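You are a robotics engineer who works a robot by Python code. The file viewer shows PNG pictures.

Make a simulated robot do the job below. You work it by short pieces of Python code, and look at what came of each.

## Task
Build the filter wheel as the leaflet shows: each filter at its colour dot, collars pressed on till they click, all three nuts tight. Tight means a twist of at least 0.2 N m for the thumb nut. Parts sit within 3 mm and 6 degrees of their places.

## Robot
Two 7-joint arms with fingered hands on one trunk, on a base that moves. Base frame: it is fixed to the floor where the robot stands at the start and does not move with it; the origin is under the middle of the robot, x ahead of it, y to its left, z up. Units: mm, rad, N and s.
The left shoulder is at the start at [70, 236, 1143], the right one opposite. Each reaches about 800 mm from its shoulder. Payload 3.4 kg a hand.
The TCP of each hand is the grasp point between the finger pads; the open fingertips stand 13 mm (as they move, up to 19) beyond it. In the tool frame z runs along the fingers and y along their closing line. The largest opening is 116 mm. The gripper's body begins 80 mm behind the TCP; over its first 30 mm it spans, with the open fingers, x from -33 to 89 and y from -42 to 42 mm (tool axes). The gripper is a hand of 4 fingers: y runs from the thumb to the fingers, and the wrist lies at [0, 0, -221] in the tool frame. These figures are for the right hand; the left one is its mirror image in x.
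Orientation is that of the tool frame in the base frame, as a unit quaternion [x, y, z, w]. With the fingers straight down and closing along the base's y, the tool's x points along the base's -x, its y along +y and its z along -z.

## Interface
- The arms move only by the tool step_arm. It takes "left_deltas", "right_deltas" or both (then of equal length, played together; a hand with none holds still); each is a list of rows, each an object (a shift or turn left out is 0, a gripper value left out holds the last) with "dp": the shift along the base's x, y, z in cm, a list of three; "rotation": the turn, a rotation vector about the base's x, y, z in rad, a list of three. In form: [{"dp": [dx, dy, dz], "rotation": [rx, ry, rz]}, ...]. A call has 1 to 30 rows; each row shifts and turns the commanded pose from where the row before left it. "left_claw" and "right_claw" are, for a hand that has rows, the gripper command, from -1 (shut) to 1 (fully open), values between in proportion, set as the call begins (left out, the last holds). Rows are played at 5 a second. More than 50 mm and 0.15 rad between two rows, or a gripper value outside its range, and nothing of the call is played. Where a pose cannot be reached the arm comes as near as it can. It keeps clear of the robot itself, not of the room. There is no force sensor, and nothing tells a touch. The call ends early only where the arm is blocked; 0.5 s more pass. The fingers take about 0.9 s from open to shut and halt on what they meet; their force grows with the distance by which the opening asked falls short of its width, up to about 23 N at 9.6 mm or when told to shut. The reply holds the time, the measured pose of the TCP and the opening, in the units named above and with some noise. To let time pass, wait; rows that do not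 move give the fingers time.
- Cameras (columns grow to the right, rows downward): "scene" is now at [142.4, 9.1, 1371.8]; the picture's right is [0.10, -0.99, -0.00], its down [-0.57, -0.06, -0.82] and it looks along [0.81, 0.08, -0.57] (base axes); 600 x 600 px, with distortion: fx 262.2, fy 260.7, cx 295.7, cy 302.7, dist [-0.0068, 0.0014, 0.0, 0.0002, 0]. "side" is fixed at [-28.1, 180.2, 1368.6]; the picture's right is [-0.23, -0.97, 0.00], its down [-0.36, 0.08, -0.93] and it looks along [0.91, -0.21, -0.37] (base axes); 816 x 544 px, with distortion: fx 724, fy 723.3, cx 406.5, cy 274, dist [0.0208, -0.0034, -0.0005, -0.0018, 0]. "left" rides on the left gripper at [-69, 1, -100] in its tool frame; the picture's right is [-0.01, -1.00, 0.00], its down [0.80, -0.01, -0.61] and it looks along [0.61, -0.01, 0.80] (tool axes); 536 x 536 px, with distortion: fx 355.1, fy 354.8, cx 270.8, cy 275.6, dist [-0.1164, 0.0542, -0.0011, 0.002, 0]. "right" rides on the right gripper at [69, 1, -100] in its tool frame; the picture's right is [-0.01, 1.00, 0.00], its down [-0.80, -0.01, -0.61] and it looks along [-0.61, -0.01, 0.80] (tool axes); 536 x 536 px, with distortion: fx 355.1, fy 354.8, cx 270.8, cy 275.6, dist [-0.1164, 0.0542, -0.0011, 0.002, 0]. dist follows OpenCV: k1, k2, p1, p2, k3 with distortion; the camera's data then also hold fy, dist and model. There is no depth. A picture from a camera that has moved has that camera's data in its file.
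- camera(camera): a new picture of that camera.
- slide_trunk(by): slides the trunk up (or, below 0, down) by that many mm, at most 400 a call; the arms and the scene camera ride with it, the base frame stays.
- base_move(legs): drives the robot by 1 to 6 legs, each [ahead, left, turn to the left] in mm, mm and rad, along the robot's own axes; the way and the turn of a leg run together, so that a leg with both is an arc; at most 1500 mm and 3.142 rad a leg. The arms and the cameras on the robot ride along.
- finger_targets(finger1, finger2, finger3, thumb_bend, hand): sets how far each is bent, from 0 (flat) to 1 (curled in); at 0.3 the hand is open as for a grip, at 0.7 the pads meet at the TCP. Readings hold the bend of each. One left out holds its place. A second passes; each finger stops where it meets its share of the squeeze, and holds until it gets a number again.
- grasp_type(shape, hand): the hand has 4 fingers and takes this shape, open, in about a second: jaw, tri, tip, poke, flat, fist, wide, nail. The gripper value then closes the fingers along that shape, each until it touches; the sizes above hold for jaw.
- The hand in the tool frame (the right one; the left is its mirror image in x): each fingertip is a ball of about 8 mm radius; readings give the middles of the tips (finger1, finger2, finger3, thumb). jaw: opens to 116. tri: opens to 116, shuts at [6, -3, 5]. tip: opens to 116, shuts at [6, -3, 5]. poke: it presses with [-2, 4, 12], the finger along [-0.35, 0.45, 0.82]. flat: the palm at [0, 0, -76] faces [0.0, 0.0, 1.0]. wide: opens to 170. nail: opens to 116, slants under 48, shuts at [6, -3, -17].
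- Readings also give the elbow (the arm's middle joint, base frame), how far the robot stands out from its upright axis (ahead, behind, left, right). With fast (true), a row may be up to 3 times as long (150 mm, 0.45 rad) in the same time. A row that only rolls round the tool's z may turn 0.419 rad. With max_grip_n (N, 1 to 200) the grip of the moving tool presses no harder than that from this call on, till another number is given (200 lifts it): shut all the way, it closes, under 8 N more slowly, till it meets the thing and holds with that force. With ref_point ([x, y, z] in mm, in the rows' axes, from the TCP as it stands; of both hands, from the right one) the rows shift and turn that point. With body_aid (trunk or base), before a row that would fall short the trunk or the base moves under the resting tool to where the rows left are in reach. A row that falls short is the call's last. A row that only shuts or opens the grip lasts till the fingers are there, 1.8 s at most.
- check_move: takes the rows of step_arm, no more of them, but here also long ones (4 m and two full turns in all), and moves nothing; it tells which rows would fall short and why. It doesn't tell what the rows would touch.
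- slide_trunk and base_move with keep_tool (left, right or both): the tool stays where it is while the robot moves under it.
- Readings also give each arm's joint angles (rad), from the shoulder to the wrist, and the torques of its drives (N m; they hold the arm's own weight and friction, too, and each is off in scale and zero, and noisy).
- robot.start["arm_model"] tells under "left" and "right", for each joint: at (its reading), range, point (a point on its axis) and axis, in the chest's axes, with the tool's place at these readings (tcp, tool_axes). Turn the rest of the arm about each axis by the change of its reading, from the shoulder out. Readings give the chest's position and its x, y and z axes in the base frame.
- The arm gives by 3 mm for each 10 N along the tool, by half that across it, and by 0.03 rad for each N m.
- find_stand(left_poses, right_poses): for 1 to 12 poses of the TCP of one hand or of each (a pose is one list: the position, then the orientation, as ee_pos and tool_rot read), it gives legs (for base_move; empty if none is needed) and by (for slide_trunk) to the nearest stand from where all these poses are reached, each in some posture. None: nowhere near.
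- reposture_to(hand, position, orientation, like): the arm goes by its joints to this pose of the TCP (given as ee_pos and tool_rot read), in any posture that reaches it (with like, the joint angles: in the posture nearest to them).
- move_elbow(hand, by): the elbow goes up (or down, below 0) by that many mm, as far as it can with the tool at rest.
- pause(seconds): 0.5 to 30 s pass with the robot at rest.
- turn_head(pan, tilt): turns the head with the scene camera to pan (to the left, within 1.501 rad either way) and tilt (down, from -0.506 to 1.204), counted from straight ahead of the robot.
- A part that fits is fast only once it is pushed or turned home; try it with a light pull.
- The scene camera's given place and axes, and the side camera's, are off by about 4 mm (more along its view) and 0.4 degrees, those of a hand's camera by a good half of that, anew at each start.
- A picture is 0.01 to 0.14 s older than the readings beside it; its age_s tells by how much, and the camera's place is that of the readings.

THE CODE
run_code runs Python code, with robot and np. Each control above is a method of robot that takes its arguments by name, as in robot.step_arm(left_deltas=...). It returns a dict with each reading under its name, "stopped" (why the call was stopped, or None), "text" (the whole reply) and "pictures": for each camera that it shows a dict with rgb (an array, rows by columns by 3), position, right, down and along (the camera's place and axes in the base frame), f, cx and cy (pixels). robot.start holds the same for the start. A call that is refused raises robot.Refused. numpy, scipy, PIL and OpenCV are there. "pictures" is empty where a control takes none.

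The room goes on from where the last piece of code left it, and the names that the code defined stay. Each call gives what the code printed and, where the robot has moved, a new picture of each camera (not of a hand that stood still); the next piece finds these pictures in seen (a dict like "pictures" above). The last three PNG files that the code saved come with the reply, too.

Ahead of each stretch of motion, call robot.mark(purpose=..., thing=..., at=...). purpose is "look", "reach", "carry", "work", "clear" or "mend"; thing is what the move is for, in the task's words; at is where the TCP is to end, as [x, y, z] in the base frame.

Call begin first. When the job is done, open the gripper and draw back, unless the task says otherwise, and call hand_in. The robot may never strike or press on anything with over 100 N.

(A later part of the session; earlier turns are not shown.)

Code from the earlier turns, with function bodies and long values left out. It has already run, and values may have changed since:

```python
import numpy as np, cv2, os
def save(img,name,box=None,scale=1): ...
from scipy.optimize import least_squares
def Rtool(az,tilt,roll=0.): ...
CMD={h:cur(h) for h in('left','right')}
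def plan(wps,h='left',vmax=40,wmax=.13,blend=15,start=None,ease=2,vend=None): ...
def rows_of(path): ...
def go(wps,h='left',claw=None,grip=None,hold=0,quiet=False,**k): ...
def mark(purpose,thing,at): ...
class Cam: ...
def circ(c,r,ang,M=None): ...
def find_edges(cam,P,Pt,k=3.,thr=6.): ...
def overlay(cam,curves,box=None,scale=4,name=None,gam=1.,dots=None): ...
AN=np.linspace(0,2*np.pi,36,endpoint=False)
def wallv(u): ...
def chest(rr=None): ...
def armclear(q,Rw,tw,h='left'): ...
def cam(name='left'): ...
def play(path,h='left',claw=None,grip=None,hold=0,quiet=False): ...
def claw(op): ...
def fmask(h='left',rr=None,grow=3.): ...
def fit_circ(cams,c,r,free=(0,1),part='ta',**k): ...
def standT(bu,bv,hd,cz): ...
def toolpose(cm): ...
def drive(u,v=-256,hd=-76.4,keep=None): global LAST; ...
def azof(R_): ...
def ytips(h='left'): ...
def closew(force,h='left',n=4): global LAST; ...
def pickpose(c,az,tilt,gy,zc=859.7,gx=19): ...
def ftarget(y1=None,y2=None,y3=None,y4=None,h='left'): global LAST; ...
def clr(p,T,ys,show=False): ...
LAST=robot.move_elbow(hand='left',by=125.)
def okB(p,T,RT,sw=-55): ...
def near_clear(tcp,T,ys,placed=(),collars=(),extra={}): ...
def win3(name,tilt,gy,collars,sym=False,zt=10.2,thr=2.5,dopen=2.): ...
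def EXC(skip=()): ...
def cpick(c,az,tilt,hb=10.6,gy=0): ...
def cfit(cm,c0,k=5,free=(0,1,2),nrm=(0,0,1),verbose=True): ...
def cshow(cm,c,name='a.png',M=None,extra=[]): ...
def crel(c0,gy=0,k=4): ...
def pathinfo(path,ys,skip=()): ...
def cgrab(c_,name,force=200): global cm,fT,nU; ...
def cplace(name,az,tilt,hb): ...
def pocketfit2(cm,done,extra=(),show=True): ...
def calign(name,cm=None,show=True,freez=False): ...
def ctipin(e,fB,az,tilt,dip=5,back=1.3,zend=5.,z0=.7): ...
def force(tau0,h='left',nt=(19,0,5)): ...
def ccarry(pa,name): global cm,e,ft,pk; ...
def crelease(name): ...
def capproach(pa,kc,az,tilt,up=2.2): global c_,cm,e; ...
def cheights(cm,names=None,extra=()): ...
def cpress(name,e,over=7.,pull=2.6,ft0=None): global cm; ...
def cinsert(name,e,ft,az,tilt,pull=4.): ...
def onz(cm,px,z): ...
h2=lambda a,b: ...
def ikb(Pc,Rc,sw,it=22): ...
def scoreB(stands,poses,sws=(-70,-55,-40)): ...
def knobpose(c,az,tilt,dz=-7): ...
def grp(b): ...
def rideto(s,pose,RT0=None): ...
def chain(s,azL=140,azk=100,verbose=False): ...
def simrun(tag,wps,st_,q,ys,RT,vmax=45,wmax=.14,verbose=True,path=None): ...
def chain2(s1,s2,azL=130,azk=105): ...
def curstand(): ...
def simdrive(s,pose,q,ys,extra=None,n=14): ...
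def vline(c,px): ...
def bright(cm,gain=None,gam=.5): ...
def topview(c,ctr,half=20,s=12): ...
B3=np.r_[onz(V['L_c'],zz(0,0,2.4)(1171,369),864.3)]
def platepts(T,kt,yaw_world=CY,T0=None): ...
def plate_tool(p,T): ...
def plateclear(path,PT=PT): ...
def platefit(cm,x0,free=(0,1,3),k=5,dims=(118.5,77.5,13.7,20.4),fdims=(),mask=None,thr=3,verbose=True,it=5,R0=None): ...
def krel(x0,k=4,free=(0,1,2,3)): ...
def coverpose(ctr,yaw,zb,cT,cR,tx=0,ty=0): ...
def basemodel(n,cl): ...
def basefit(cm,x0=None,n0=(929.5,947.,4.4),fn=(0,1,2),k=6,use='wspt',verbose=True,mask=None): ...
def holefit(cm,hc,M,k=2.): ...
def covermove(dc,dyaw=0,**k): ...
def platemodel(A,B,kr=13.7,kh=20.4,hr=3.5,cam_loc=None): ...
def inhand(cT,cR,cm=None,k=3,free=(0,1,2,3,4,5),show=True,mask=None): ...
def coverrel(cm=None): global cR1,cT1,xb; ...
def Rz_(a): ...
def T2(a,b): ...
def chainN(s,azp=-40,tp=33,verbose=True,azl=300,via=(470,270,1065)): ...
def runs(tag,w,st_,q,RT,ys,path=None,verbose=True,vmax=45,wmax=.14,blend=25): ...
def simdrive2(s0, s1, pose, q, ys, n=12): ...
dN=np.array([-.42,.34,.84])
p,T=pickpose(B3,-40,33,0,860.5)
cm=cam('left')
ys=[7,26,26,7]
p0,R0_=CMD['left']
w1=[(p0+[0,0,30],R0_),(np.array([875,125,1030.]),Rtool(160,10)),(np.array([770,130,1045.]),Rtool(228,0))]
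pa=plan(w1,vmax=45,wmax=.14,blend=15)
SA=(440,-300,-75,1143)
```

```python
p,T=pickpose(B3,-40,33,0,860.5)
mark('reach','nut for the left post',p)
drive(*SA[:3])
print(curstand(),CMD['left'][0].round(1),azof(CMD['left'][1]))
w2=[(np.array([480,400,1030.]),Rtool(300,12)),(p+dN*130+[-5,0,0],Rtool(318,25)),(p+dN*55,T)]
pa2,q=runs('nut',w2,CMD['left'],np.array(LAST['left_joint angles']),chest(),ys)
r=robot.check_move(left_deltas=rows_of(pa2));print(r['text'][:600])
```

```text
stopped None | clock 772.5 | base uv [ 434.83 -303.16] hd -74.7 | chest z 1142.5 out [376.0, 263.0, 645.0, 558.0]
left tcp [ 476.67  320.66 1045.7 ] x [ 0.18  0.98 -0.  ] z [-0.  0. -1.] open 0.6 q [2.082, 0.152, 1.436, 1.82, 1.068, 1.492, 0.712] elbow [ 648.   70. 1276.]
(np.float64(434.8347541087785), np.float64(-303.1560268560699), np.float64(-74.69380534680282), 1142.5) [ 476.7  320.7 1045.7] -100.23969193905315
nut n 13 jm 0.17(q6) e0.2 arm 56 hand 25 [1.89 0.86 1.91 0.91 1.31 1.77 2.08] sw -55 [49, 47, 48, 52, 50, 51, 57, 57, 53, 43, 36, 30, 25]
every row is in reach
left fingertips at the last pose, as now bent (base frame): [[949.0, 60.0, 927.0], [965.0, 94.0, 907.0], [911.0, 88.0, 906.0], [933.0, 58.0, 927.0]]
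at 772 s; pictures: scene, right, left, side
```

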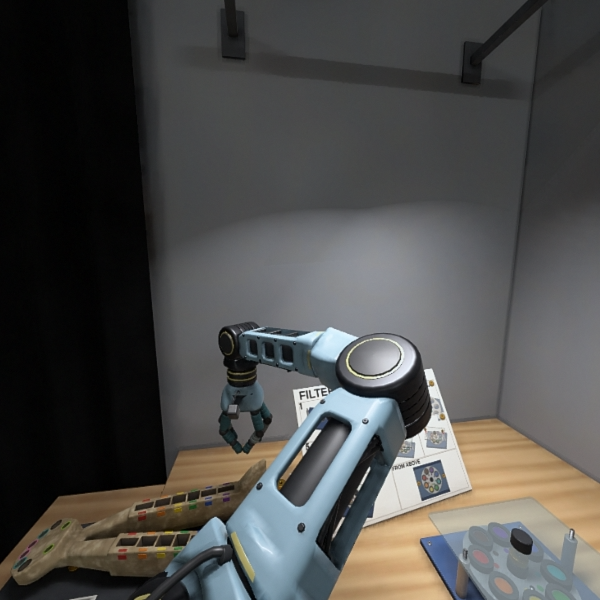

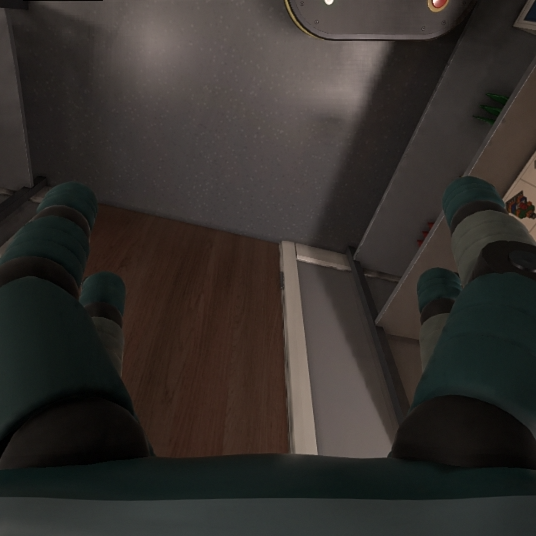

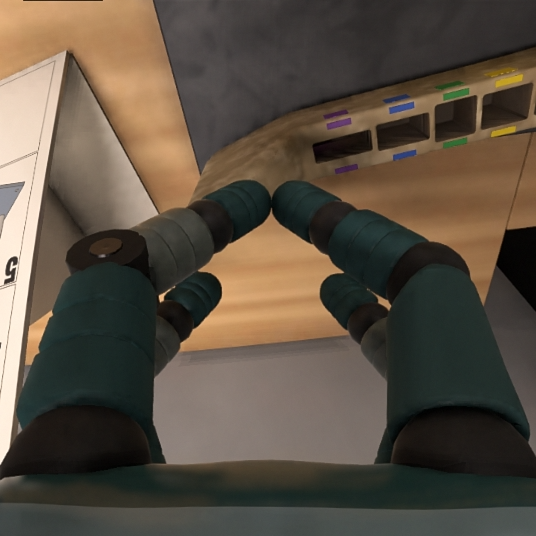

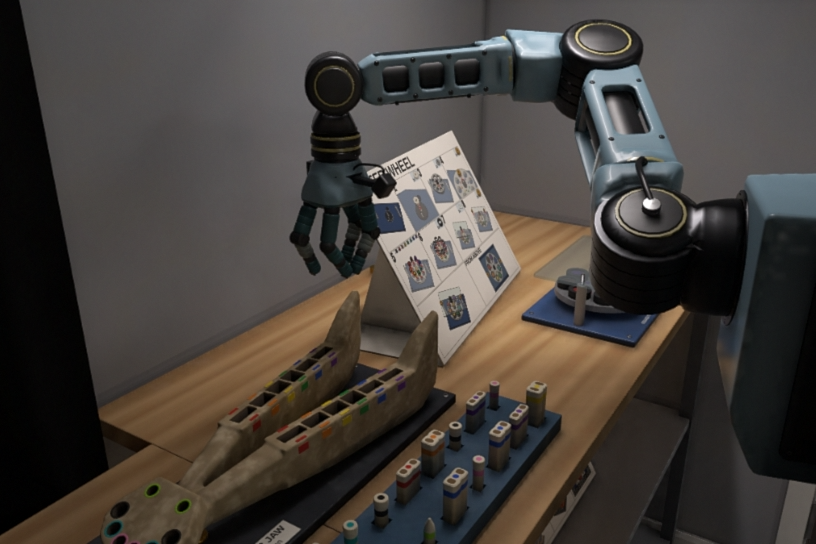

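```python
w2=[(np.array([480,400,1030.]),Rtool(300,12)),(p+dN*130+[-5,0,0],Rtool(318,25)),(p+dN*55,T),(p+dN*27,T)]
pa2,q=runs('nut',w2,CMD['left'],np.array(LAST['left_joint angles']),chest(),ys,vmax=38)
play(pa2,hold=1)
print(armclear(np.array(LAST['left_joint angles']),*chest())[0])
cm=cam('left');print(toolpose(cm)[0].round(1))
overlay(cm,[circ(B3,12.2,AN),circ(B3,3.2,AN[::2]),circ(B3-[0,0,15],12.2,AN)],(200,170,340,320),6,'a.png',gam=.7);
```

```text
nut n 14 jm 0.18(q6) e0.2 arm 56 hand 19 [1.85 0.82 1.97 0.98 1.32 1.71 2.06] sw -54 [49, 47, 48, 52, 50, 51, 57, 57, 52, 42, 36, 30, 22, 19]
t=776.3 tcp [560.5 398.3 897.9] err [0.7 1.7 0.2] [1. 3. 4.] open 0.7 q [1.84 0.81 1.96 0.99 1.34 1.72 2.05] elb [ 547.  196. 1177.] cz 1142.0
61
[560.6 398.7 897.7]
at 776 s; pictures: scene, left, side, a.png
```

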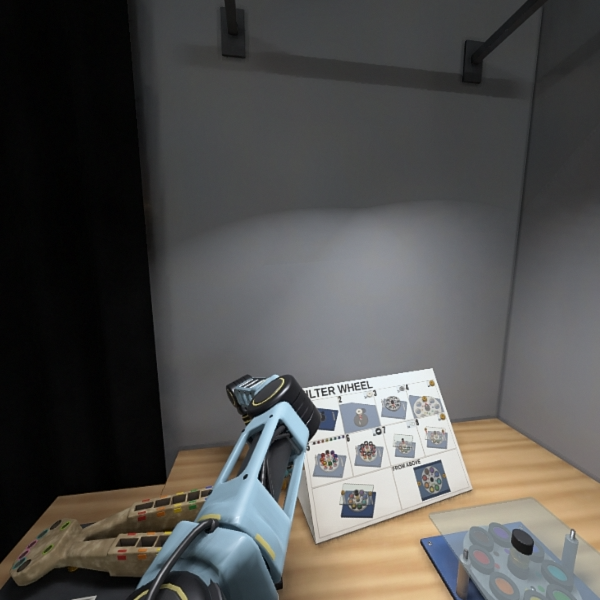

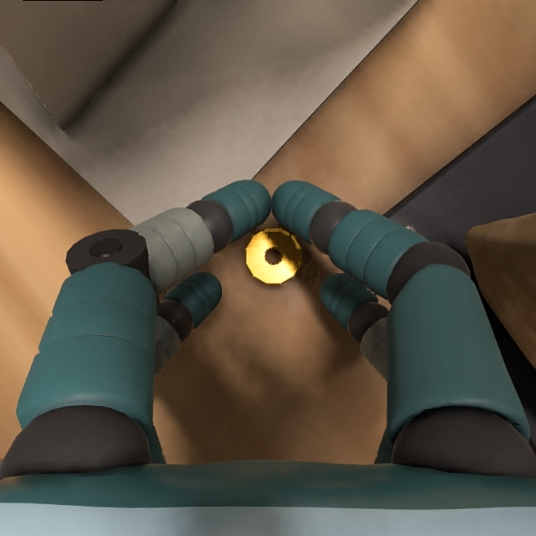

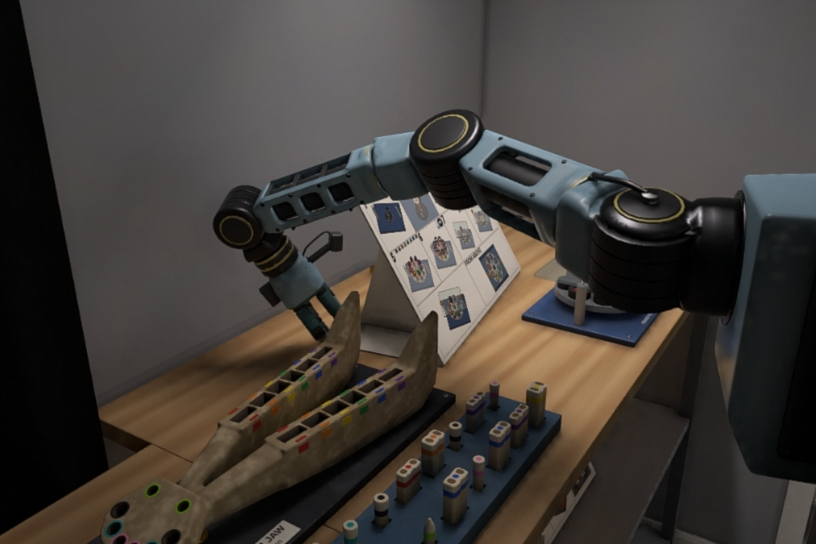

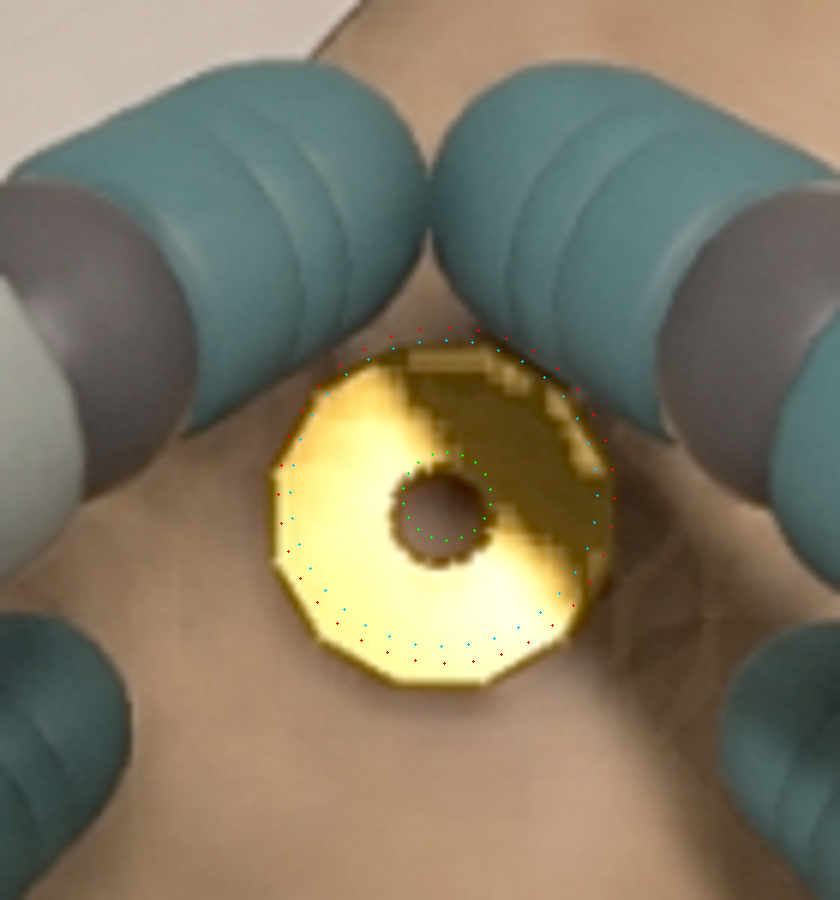

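```python
c0=cm.onz((273.4,255.6),864.3);print(c0)
x1=fit_circ([cm],c0,12.4,free=(0,1,3),mask=fmask(),k=3,n=48)
x2=fit_circ([cm],c0,3.6,free=(0,1,3),k=2.5)
pc,Rc_=toolpose(cm);print(Rc_.T@(x1[:3]-pc))
tv=topview(cm,x1[:3],18,24);tv=np.ascontiguousarray(tv)
for r_ in (12,12.5,13): cv2.circle(tv,(432,432),int(r_*24),(255,0,0),1)
save(tv,'a.png')
cs=cam('side');print(cs.proj(pc))
```

```text
[560.12 397.03 864.3 ]
 fit [560.11 397.07 864.3   12.09   0.  ] med 0.27 n 91
 fit [560.21 397.13 864.3    3.81   0.  ] med 0.18 n 32
[17.59 -1.48 28.45]
[[335.23 327.33]]
at 776 s; pictures: a.png
```

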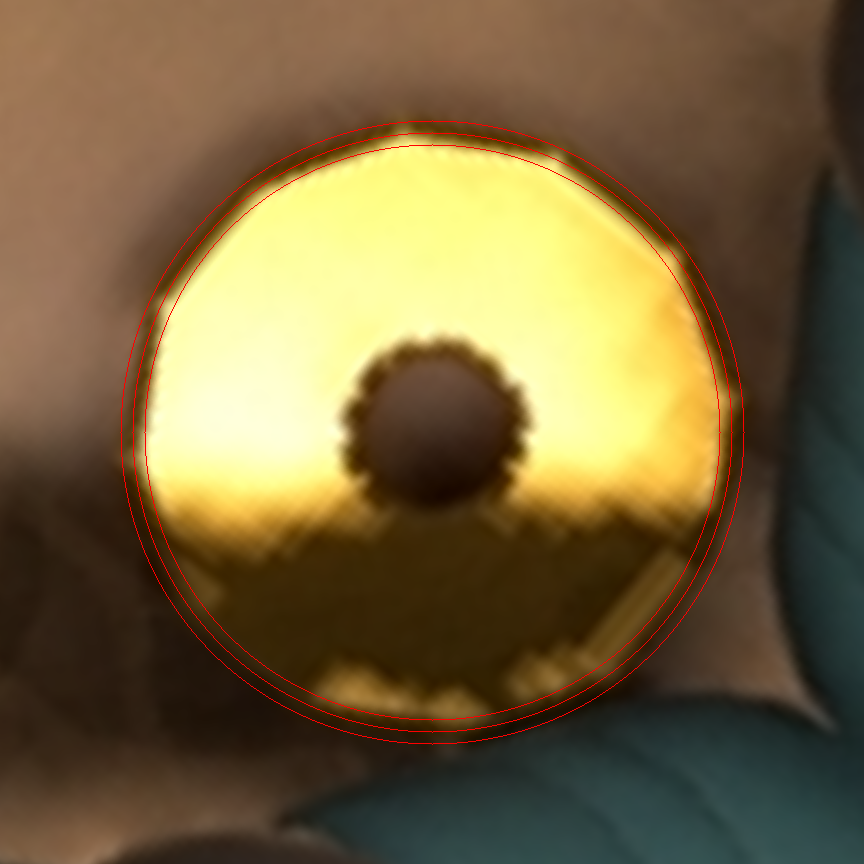

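```python
N3=np.r_[x1[:2],860.3];gt=Rc_.T@(N3-pc);print(gt)
dp=Rc_@(gt-np.array([19.1,0.,4.5]));print(dp)
go([(CMD['left'][0]+dp,CMD['left'][1])],vmax=12,hold=1)
cm=cam('left');pc,Rc_=toolpose(cm)
x1=fit_circ([cm],np.r_[x1[:2],864.3],12.1,free=(0,1,3),mask=fmask(),k=4,n=48);x2=fit_circ([cm],x1[:3],3.7,free=(0,1,3),k=2.5)
print('grip point in tool',Rc_.T@(np.r_[x2[:2],860.3]-pc),LAST['left_fingertips'])
overlay(cm,[circ(x1[:3],12.2,AN),circ(x2[:3],3.7,AN[::2])],(180,200,360,360),5,'a.png',gam=.7);
```

```text
[19.76 -1.47 31.81]
[ 10.   -10.34 -23.27]
t=777.5 tcp [569.5 387.8 874.7] err [-0.3  1.5  0.2] [3. 3. 4.] open 0.7 q [1.81 0.78 2.01 1.05 1.35 1.66 2.03] elb [ 558.  190. 1173.] cz 1142.0
 fit [561.3  396.58 864.3   11.93   0.  ] med 0.25 n 96
 fit [561.35 396.54 864.3    3.83   0.  ] med 0.1 n 32
grip point in tool [18.21  0.08  4.49] [[-19.6, 7.4, 4.6], [18.8, 26.3, 3.4], [18.7, -27.4, 3.9], [-18.5, -7.7, 4.6]]
at 777 s; pictures: scene, left, side, a.png
```

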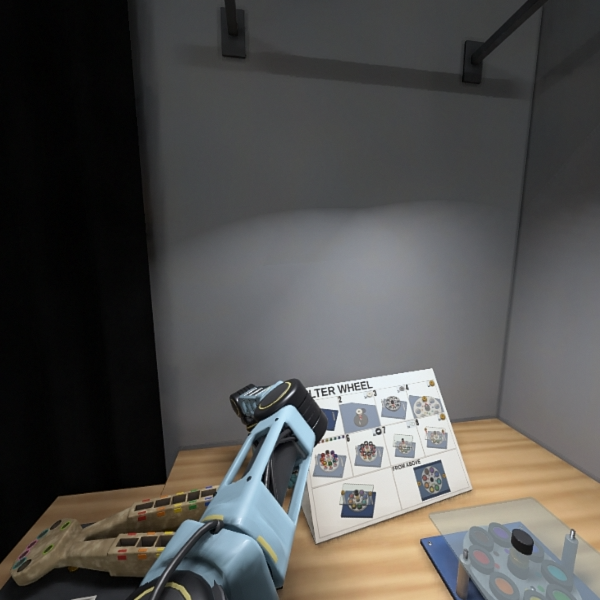

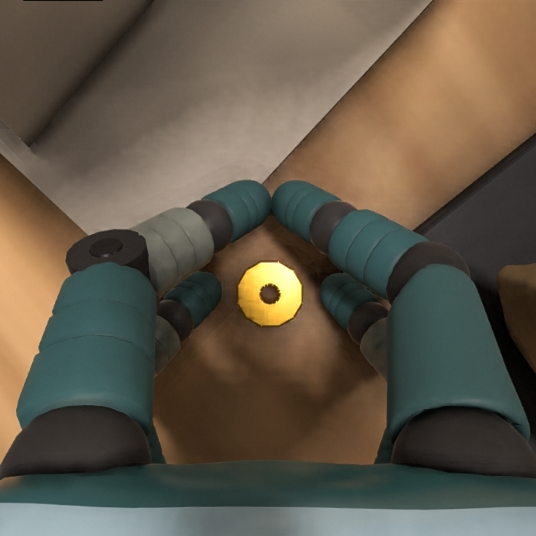

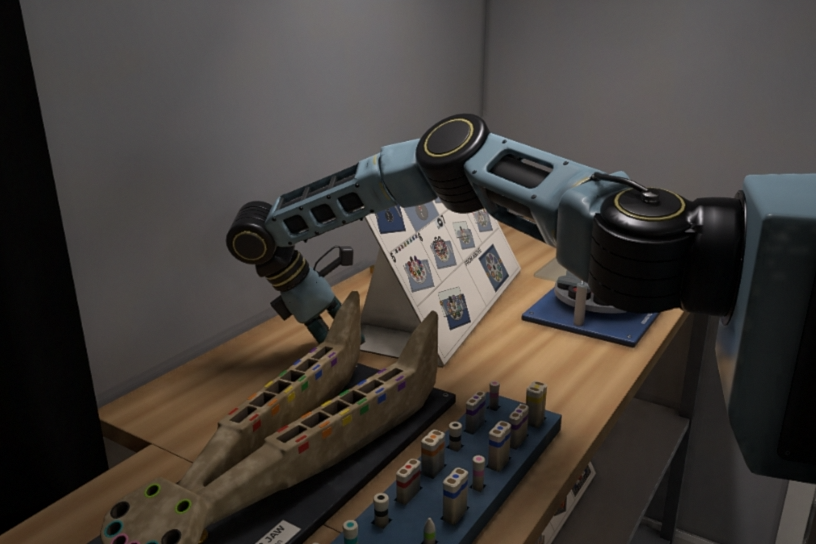

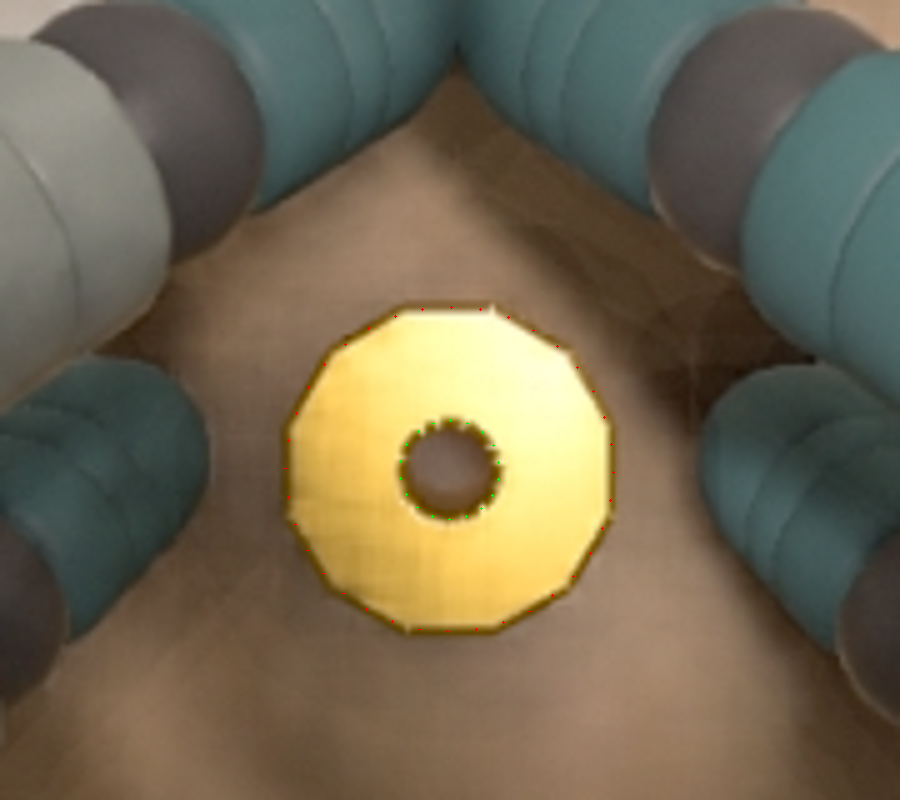

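```python
closew(200,n=4)
def nutin(cm,guess,Mn,show=True,name='a.png'):
    """nut top centre in the tool frame; guess = (nT3), Mn = nut axes in tool; fits hole & outline at fixed distance"""
    pc,Rc_=toolpose(cm);c=pc+Rc_@guess;M=Rc_@Mn;x=np.zeros(3)
    for it in range(3):
        cc=c+M[:,:2]@x[:2];P0=circ(cc,3.8+x[2],AN,M);P1=circ(cc,3.8+x[2],AN+.01,M);e,nn,ok=find_edges(cm,P0,P1,4 if it==0 else 2)
        s=least_squares(lambda y:((cm.proj(circ(c+M[:,:2]@y[:2],3.8+y[2],AN,M))-e)*nn).sum(1)[ok],x,loss='cauchy',f_scale=.4);x=s.x
    cc=c+M[:,:2]@x[:2];print(' nut top in tool',(Rc_.T@(cc-pc)).round(2),'r',round(3.8+x[2],2),'med',np.median(np.abs(s.fun)).round(2))
    if show: overlay(cm,[circ(cc,12.2,AN,M),circ(cc,3.8,AN[::2],M),circ(cc-15*M[:,2],3.4,AN[::2],M)],(190,220,350,370),5,name,gam=.8)
    return Rc_.T@(cc-pc)
cm=cam('left');pc,Rc_=toolpose(cm);nM=Rc_.T.copy();nT3=nutin(cm,Rc_.T@(x2[:3]-pc),nM);print(LAST['left_fingertips'])
```

```text
closed [  5.5  18.2 -18.4  -3.9] 778.8
 nut top in tool [17.06 -0.35  0.22] r 2.78 med 0.38
[[-18.6, 5.5, 5.1], [19.0, 18.2, 4.6], [19.1, -18.4, 4.1], [-18.8, -3.9, 4.5]]
at 779 s; pictures: scene, side, a.png
```

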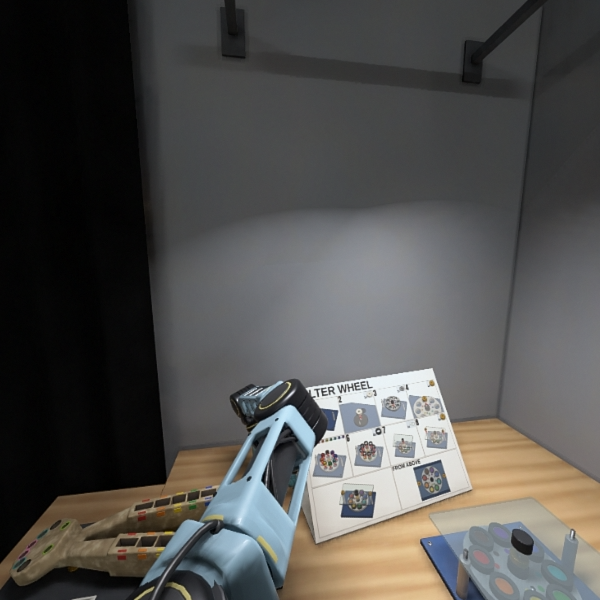

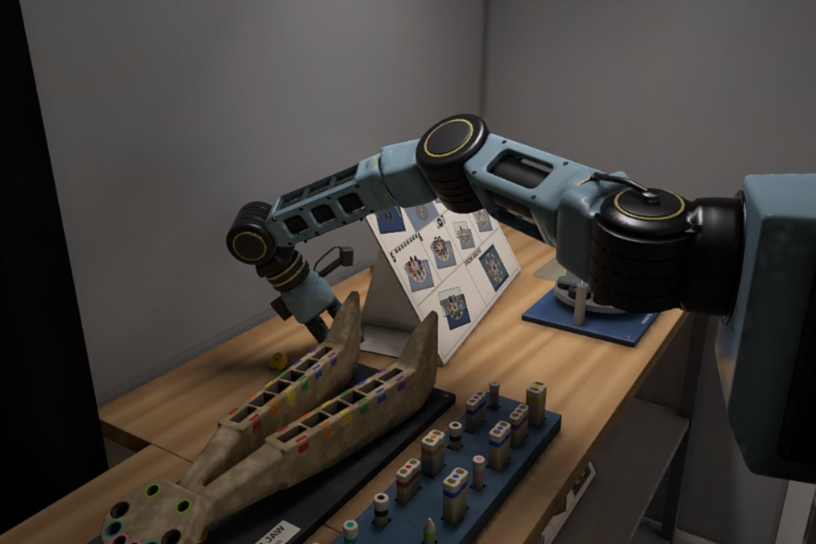

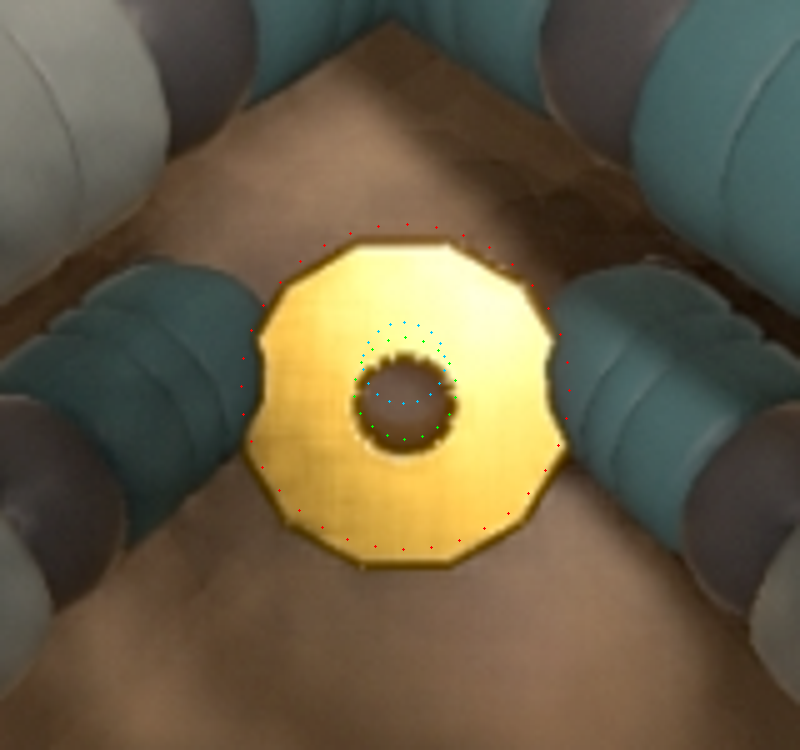

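```python
r=robot.camera(camera='left');cm=Cam(r['pictures']['left'],'left');print({k:v for k,v in r.items() if 'left_f' in k or k=='clock'})
overlay(cm,[],None,2,'a.png',gam=.7)
cd=cam('side');overlay(cd,[],(220,290,380,400),7,'b.png',gam=.6)
cs=cam('scene');overlay(cs,[],(120,400,320,560),6,'c.png',gam=.7);
```

```text
{}
at 779 s; pictures: a.png, b.png, c.png
```

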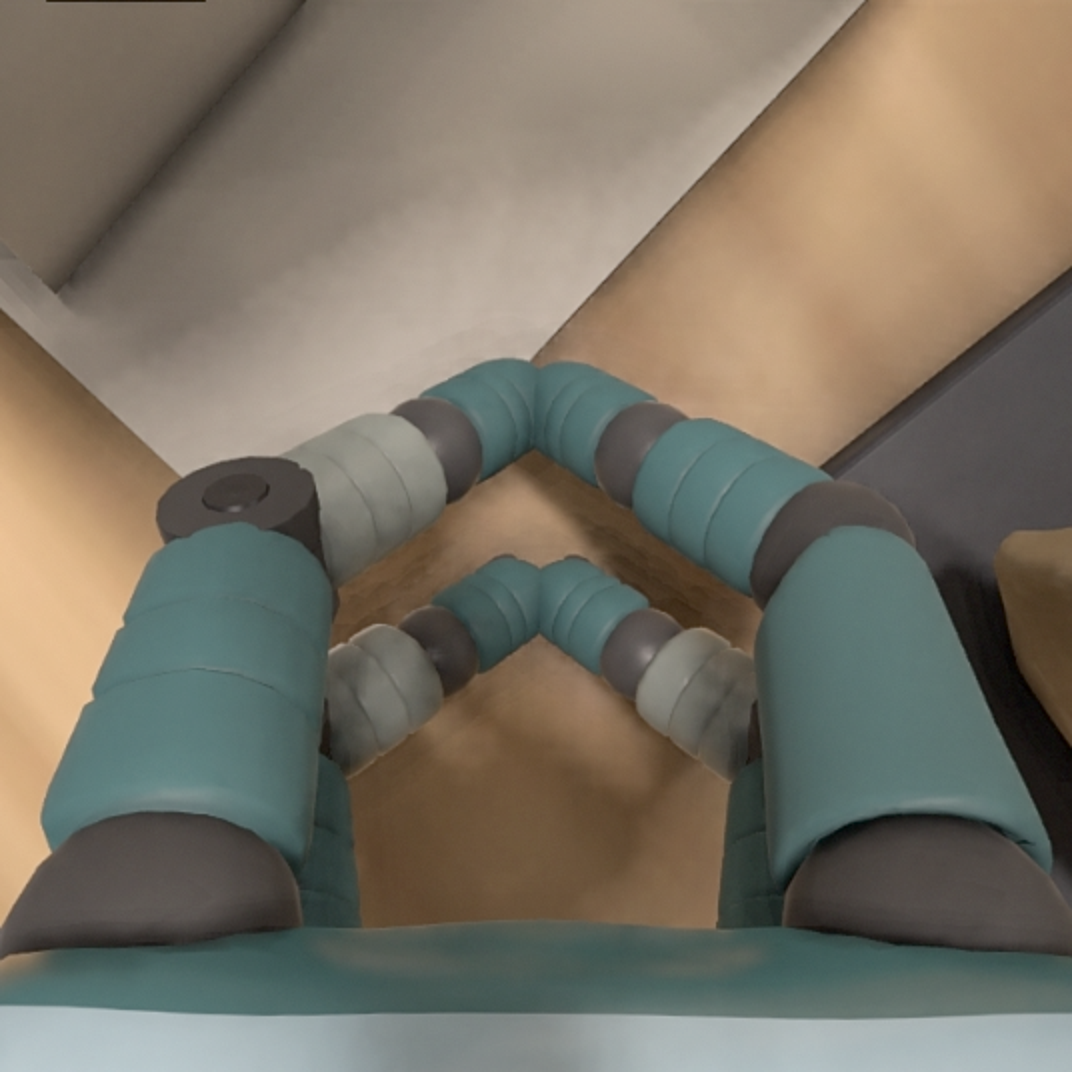

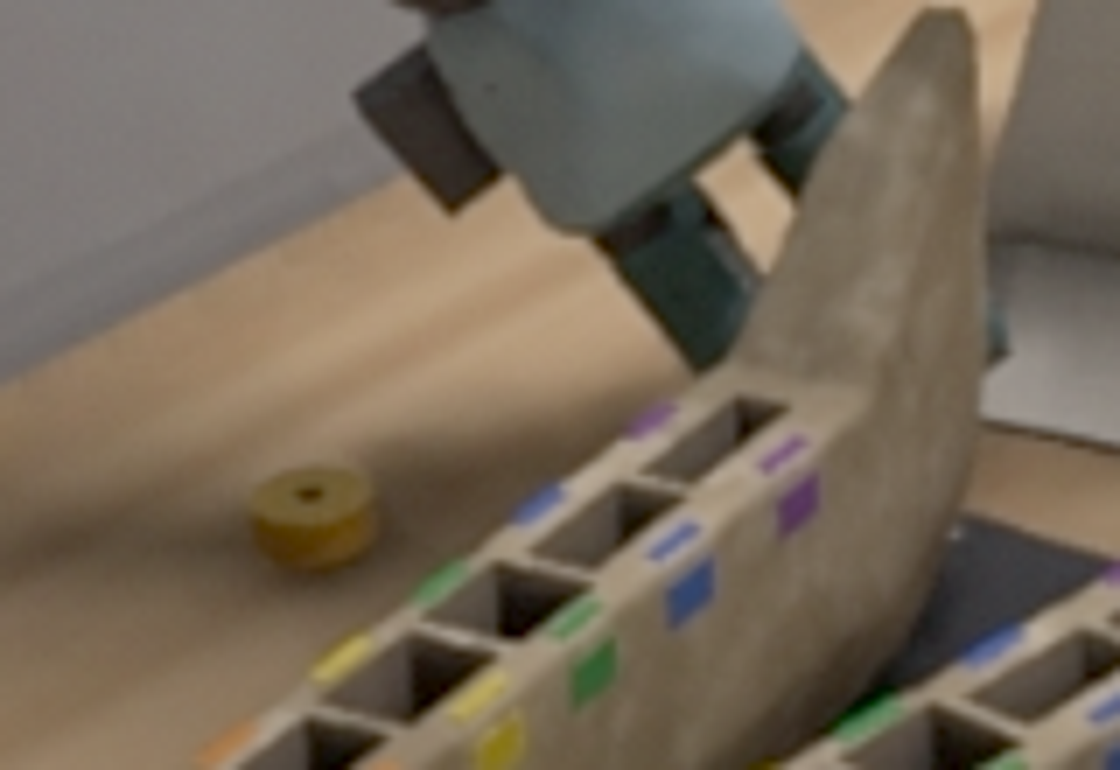

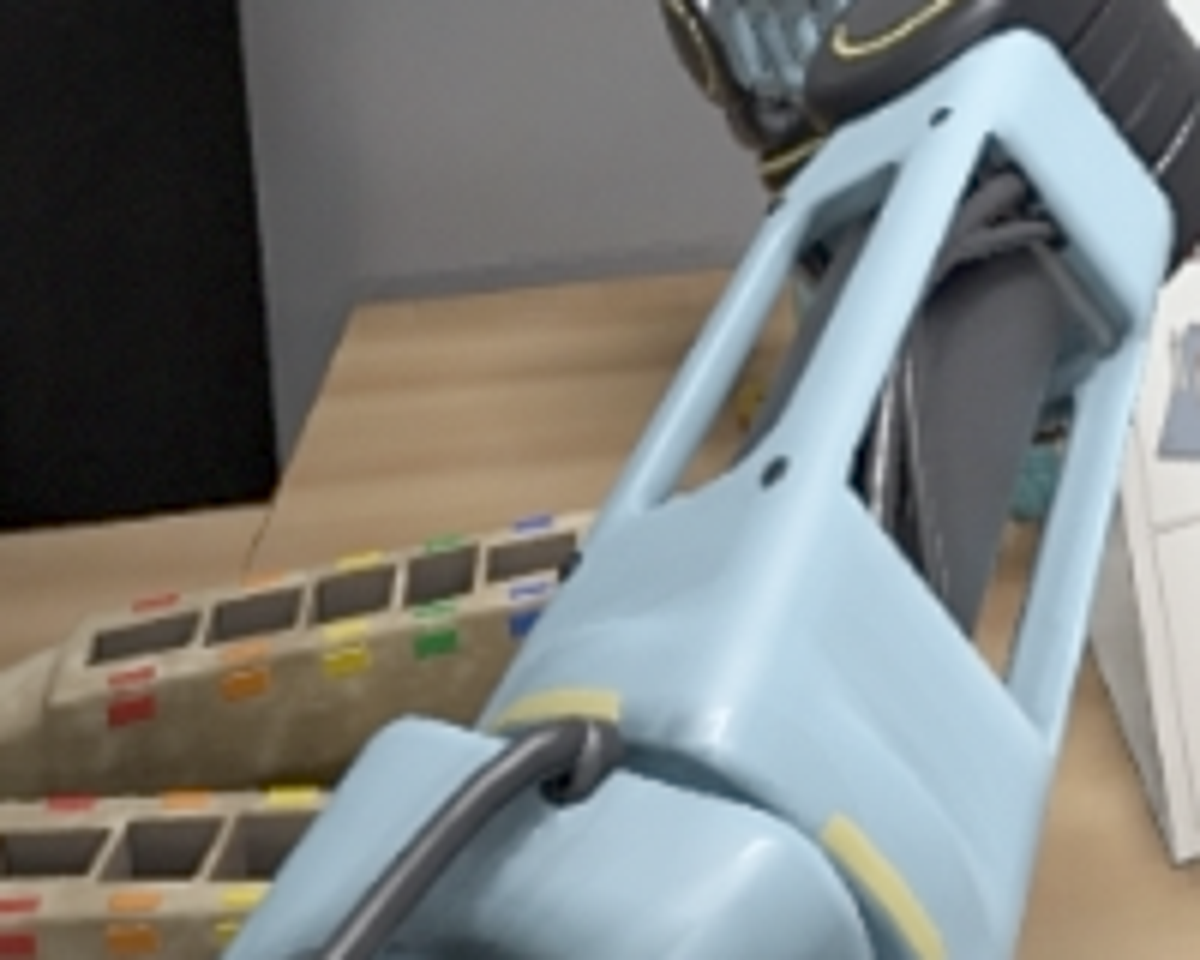

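```python
LAST=robot.pause(seconds=0.5) if False else LAST
cd=cam('side');N3=cd.onz((220+(313+.5)/7-.5,290+(495+.5)/7-.5),864.3);print(N3)
cs=cam('scene');print(cs.proj(N3),120+755/6,400+400/6)
print('wall',wallv(N3[0]))
ysu=[24,24,24,24]
for az in range(200,381,20):
    for tl in (0,):
        T=Rtool(az,tl);pp=np.r_[N3[:2],864.3]-T@np.array([-18.8,0,0.5])
        jm,q=scoreB([curstand()],[(pp,T)],sws=(-70,-55,-40))
        print(az,tl,np.round(clr(pp,T,ysu)),np.round(clr(pp+[0,0,60],T,ysu)),jm.round(2).ravel(),q[0,0,1].round(2),armclear(q[0,0,1],*chest())[0],'L',np.linalg.norm(pp+[0,0,221]-armclear(q[0,0,1],*chest())[1][1]).round())
```

```text
[473.67 463.04 864.3 ]
[[246.37 466.86]] 245.83333333333331 466.6666666666667
wall 592.0166577575742
200 0 [64. 56.] [64. 56.] [0.69 0.6  0.49] [1.84 0.74 1.97 1.02 1.06 1.21 0.03] 38 L 533.0
220 0 [64. 54.] [73. 54.] [0.67 0.59 0.48] [1.83 0.77 1.97 0.97 1.05 1.22 0.39] 42 L 538.0
240 0 [49. 59.] [86. 59.] [0.64 0.59 0.48] [1.83 0.8  1.98 0.94 1.05 1.23 0.74] 46 L 542.0
260 0 [43. 58.] [74. 58.] [0.62 0.59 0.48] [1.82 0.82 1.98 0.92 1.05 1.23 1.09] 51 L 543.0
280 0 [43. 58.] [65. 58.] [0.62 0.6  0.49] [1.83 0.83 1.97 0.92 1.05 1.23 1.42] 56 L 543.0
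300 0 [49. 58.] [65. 58.] [0.65 0.6  0.5 ] [1.84 0.83 1.96 0.95 1.05 1.22 1.75] 60 L 540.0
320 0 [63. 53.] [68. 53.] [0.68 0.62 0.52] [1.85 0.82 1.95 0.99 1.06 1.21 2.07] 63 L 536.0
340 0 [64. 56.] [58. 56.] [0.65 0.61 0.53] [1.87 0.8  1.94 1.04 1.07 1.2  2.4 ] 65 L 530.0
360 0 [61. 66.] [57. 66.] [0.33 0.28 0.2 ] [1.88 0.77 1.93 1.09 1.07 1.19 2.72] 65 L 524.0
380 0 [51. 69.] [46. 69.] [ 0.   -0.05 -0.13] [1.89 0.75 1.92 1.14 1.08 1.18 3.05] 64 L 518.0
at 779 s; pictures: none, as the robot has not moved
```

```python
p0,T0=CMD['left'];az=325
T=Rtool(az,0);pp=np.r_[N3[:2],864.3]-T@np.array([-18.8,0,0.5])
w=[(p0+dN*55,T0),(np.array([500,440,930.]),Rtool(322,16)),(pp+[0,0,45],Rtool(az,2)),(pp+[0,0,26],T)]
pa,q=runs('mend',w,CMD['left'],np.array(LAST['left_joint angles']),chest(),[7]*4,vmax=30,wmax=.11,blend=15)
print([round(min(clr(a,b,[29]*4))) for a,b in pa]);print([a.round().tolist() for a,b in pa])
```

```text
mend n 11 jm 0.24(q6) e0.1 arm 52 hand 17 [1.72 0.77 1.76 1.01 1.32 1.38 2.1 ] sw -72 [18, 17, 19, 26, 35, 43, 51, 58, 66, 63, 63]
[3, 3, 8, 17, 25, 34, 44, 48, 55, 51, 51]
[[570.0, 386.0, 874.0], [566.0, 390.0, 883.0], [556.0, 397.0, 902.0], [544.0, 407.0, 919.0], [529.0, 418.0, 924.0], [514.0, 429.0, 927.0], [499.0, 441.0, 928.0], [483.0, 454.0, 922.0], [467.0, 467.0, 914.0], [458.0, 474.0, 901.0], [458.0, 474.0, 891.0]]
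at 779 s; pictures: none, as the robot has not moved
```

```python
mark('mend','nut for the left post',pp)
play(plan([(p0+dN*45,T0),(np.array([535,414,922.]),Rtool(321,27))],vmax=30,wmax=.11),quiet=True)
go([(np.array([500,440,928.]),Rtool(322,15)),(pp+[0,0,42],Rtool(az,2)),(pp+[0,0,26],T)],vmax=30,wmax=.11,claw=claw(38),hold=1)
print(ytips())
cm=cam('left');pc,Rc_=toolpose(cm);uv=cm.proj(N3)[0];print(uv)
overlay(cm,[circ(N3,12.2,AN),circ(N3,3.8,AN[::2])],(uv[0]-70,uv[1]-70,uv[0]+70,uv[1]+70),6,'a.png',gam=.8);
```

```text
t=783.0 tcp [460.3 475.3 892. ] err [2.  1.5 1.2] [-0.  2.  1.] open 37.2 q [1.72 0.76 1.76 1.01 1.33 1.38 2.09] elb [ 560.  191. 1164.] cz 1142.0
[ 26.7  27.  -26.9 -26.8]
[280.63 179.43]
at 783 s; pictures: scene, left, side, a.png
```

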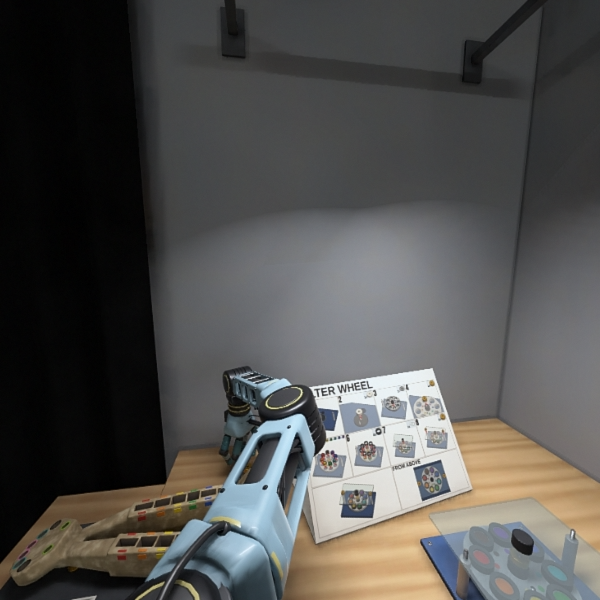

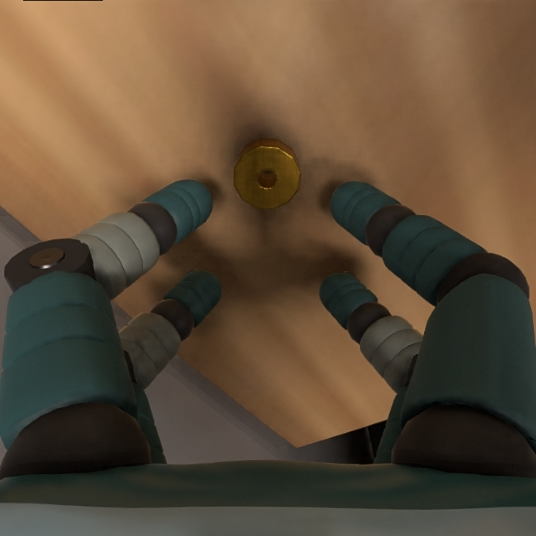

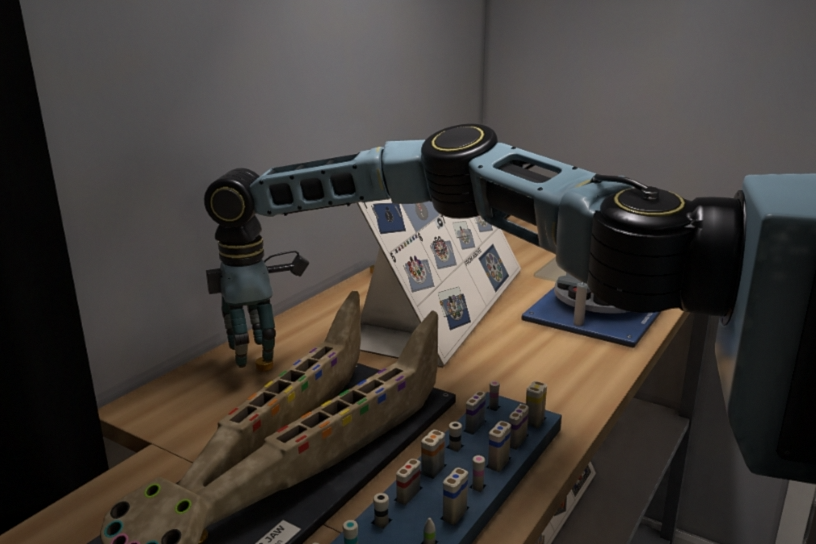

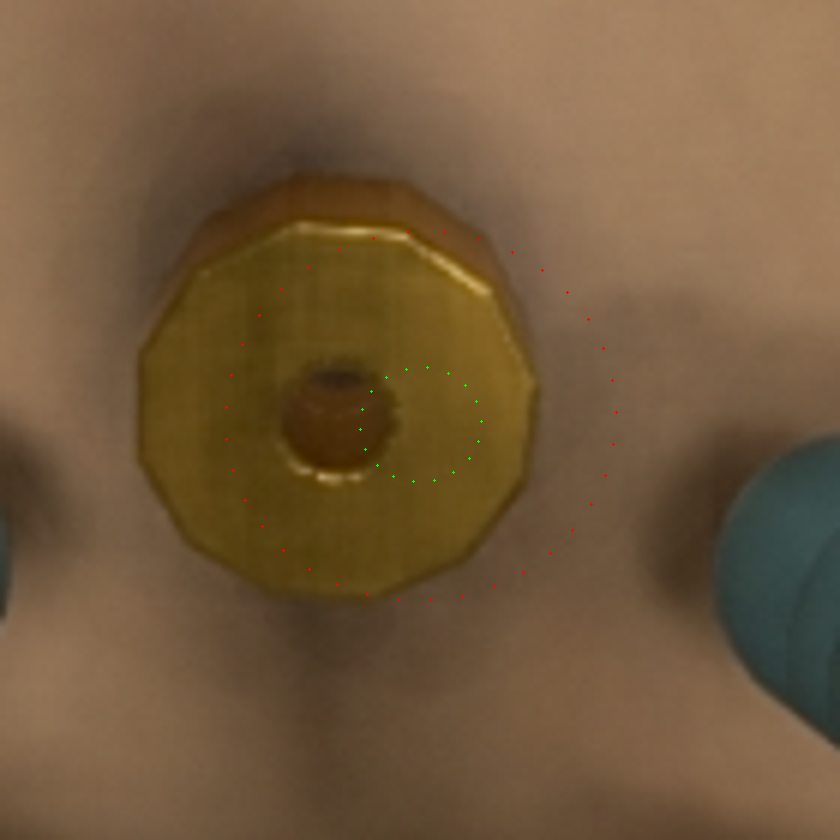

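```python
o=np.round(uv-70)
vx=np.array([[297,224],[408,234],[492,290],[537,385],[527,482],[466,557],[372,598],[275,594],[186,543],[140,457],[141,355],[198,272]])
Pv=np.array([cm.onz(o+(v+.5)/6-.5,864.3) for v in vx]);cN=Pv.mean(0);an=np.degrees(np.arctan2(Pv[:,1]-cN[1],Pv[:,0]-cN[0]))
ph=np.degrees(np.angle(np.exp(1j*12*np.radians(an)).mean()))/12
print(cN,np.linalg.norm(Pv-cN,axis=1).round(1),'vertex phase',ph,'flat normals at',(ph+15)%30,'tool az',azof(Rc_),(azof(Rc_)+90)%30)
print('hole',cm.onz(o+(np.array([338,420])+.5)/6-.5,864.3),Rc_.T@(cN-pc),LAST['left_fingertips'])
```

```text
[476.88 467.19 864.3 ] [12.6 12.5 12.6 12.6 12.8 12.5 12.5 12.7 12.9 12.7 12.7 12.6] vertex phase 6.473187264797837 flat normals at 21.473187264797836 tool az -34.96734960073422 25.032650399265783
hole [476.84 467.1  864.3 ] [-18.13   1.57  27.24] [[-19.1, 26.7, 4.3], [18.9, 27.0, 5.2], [18.8, -26.9, 5.0], [-19.1, -26.8, 5.1]]
at 783 s; pictures: none, as the robot has not moved
```

```python
T=Rtool(321.5,0);tgt=cN-T@np.array([-19.0,0,0.3]);dp=tgt-pc
go([(CMD['left'][0]+dp,T)],vmax=12,hold=1)
cm=cam('left');pc,Rc_=toolpose(cm)
uv=cm.proj(cN)[0];x1=fit_circ([cm],cN,12.45,free=(0,1,3),mask=fmask(),k=4,n=48);x2=fit_circ([cm],x1[:3],3.7,free=(0,1,3),k=2.5)
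print('top in tool',Rc_.T@(x1[:3]-pc),Rc_.T@(x2[:3]-pc),LAST['left_fingertips'])
overlay(cm,[circ(x1[:3],12.45,AN),circ(x2[:3],3.7,AN[::2])],(170,140,370,280),5,'a.png',gam=.7);
```

```text
t=784.4 tcp [460.6 476.3 864.2] err [ 1.4 -0.3  0.4] [ 4.  0. -4.] open 37.2 q [1.66 0.78 1.83 0.98 1.34 1.34 2.04] elb [ 553.  191. 1152.] cz 1142.0
 fit [475.6  464.51 864.3   12.51   0.  ] med 0.39 n 91
 fit [475.66 464.49 864.3    3.41   0.  ] med 0.15 n 28
top in tool [-18.76   1.67   0.12] [-18.81   1.69   0.12] [[-19.1, 26.7, 4.3], [18.9, 27.0, 5.2], [18.8, -26.9, 5.0], [-19.1, -26.8, 5.1]]
at 784 s; pictures: scene, left, side, a.png
```

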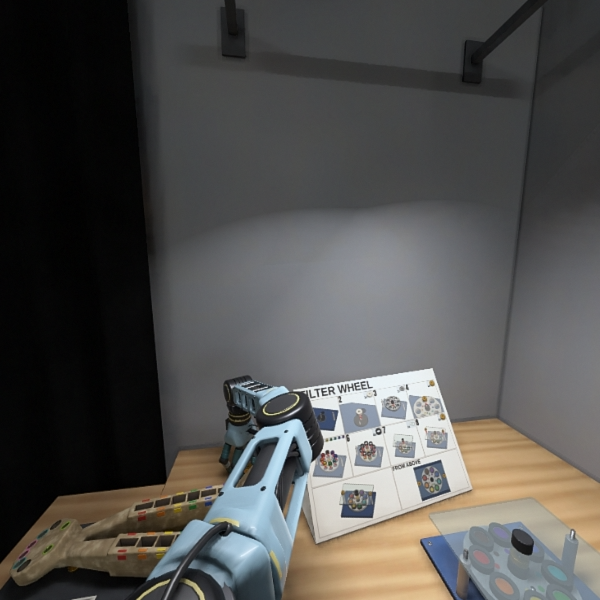

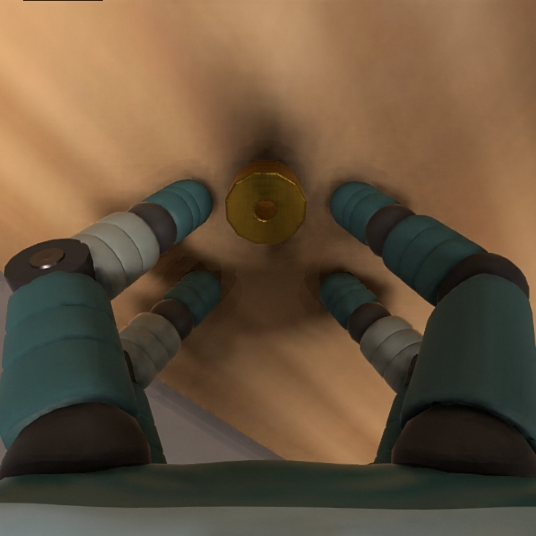

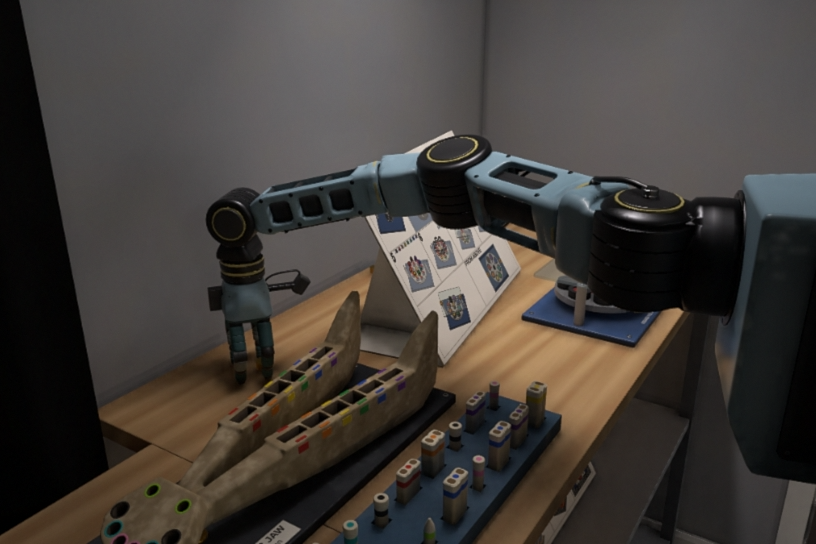

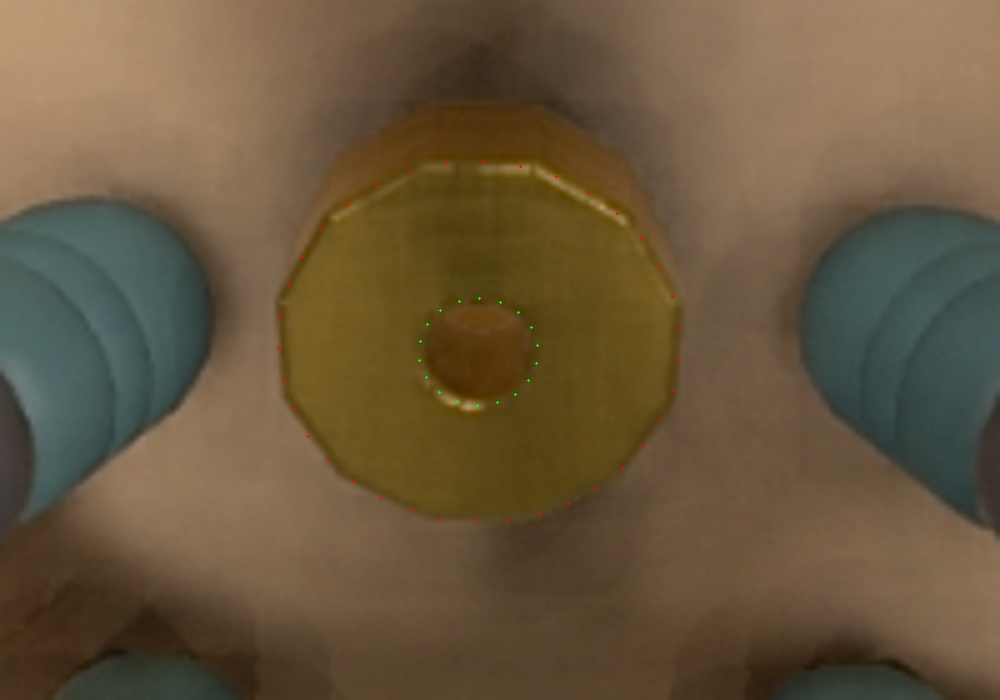

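```python
closew(9,n=6)
cm=cam('left');pc,Rc_=toolpose(cm)
x2=fit_circ([cm],x2[:3],3.4,free=(0,1,3),k=4);x2=fit_circ([cm],x2[:3],3.4,free=(0,1,3),k=2.5)
print('top in tool',Rc_.T@(x2[:3]-pc),LAST['left_fingertips'])
overlay(cm,[circ(x2[:3],12.45,AN),circ(x2[:3],3.4,AN[::2])],(170,140,370,280),5,'a.png',gam=.7);
```

```text
closed [ 20.    4.2  -7.1 -15.2] 786.6
 fit [475.71 464.7  864.3    3.41   0.  ] med 0.14 n 24
 fit [475.71 464.7  864.3    3.41   0.  ] med 0.14 n 24
top in tool [-18.39   1.47   0.12] [[-18.8, 20.0, 5.0], [18.6, 4.2, 3.8], [18.6, -7.1, 3.6], [-19.0, -15.2, 3.6]]
at 787 s; pictures: scene, left, side, a.png
```

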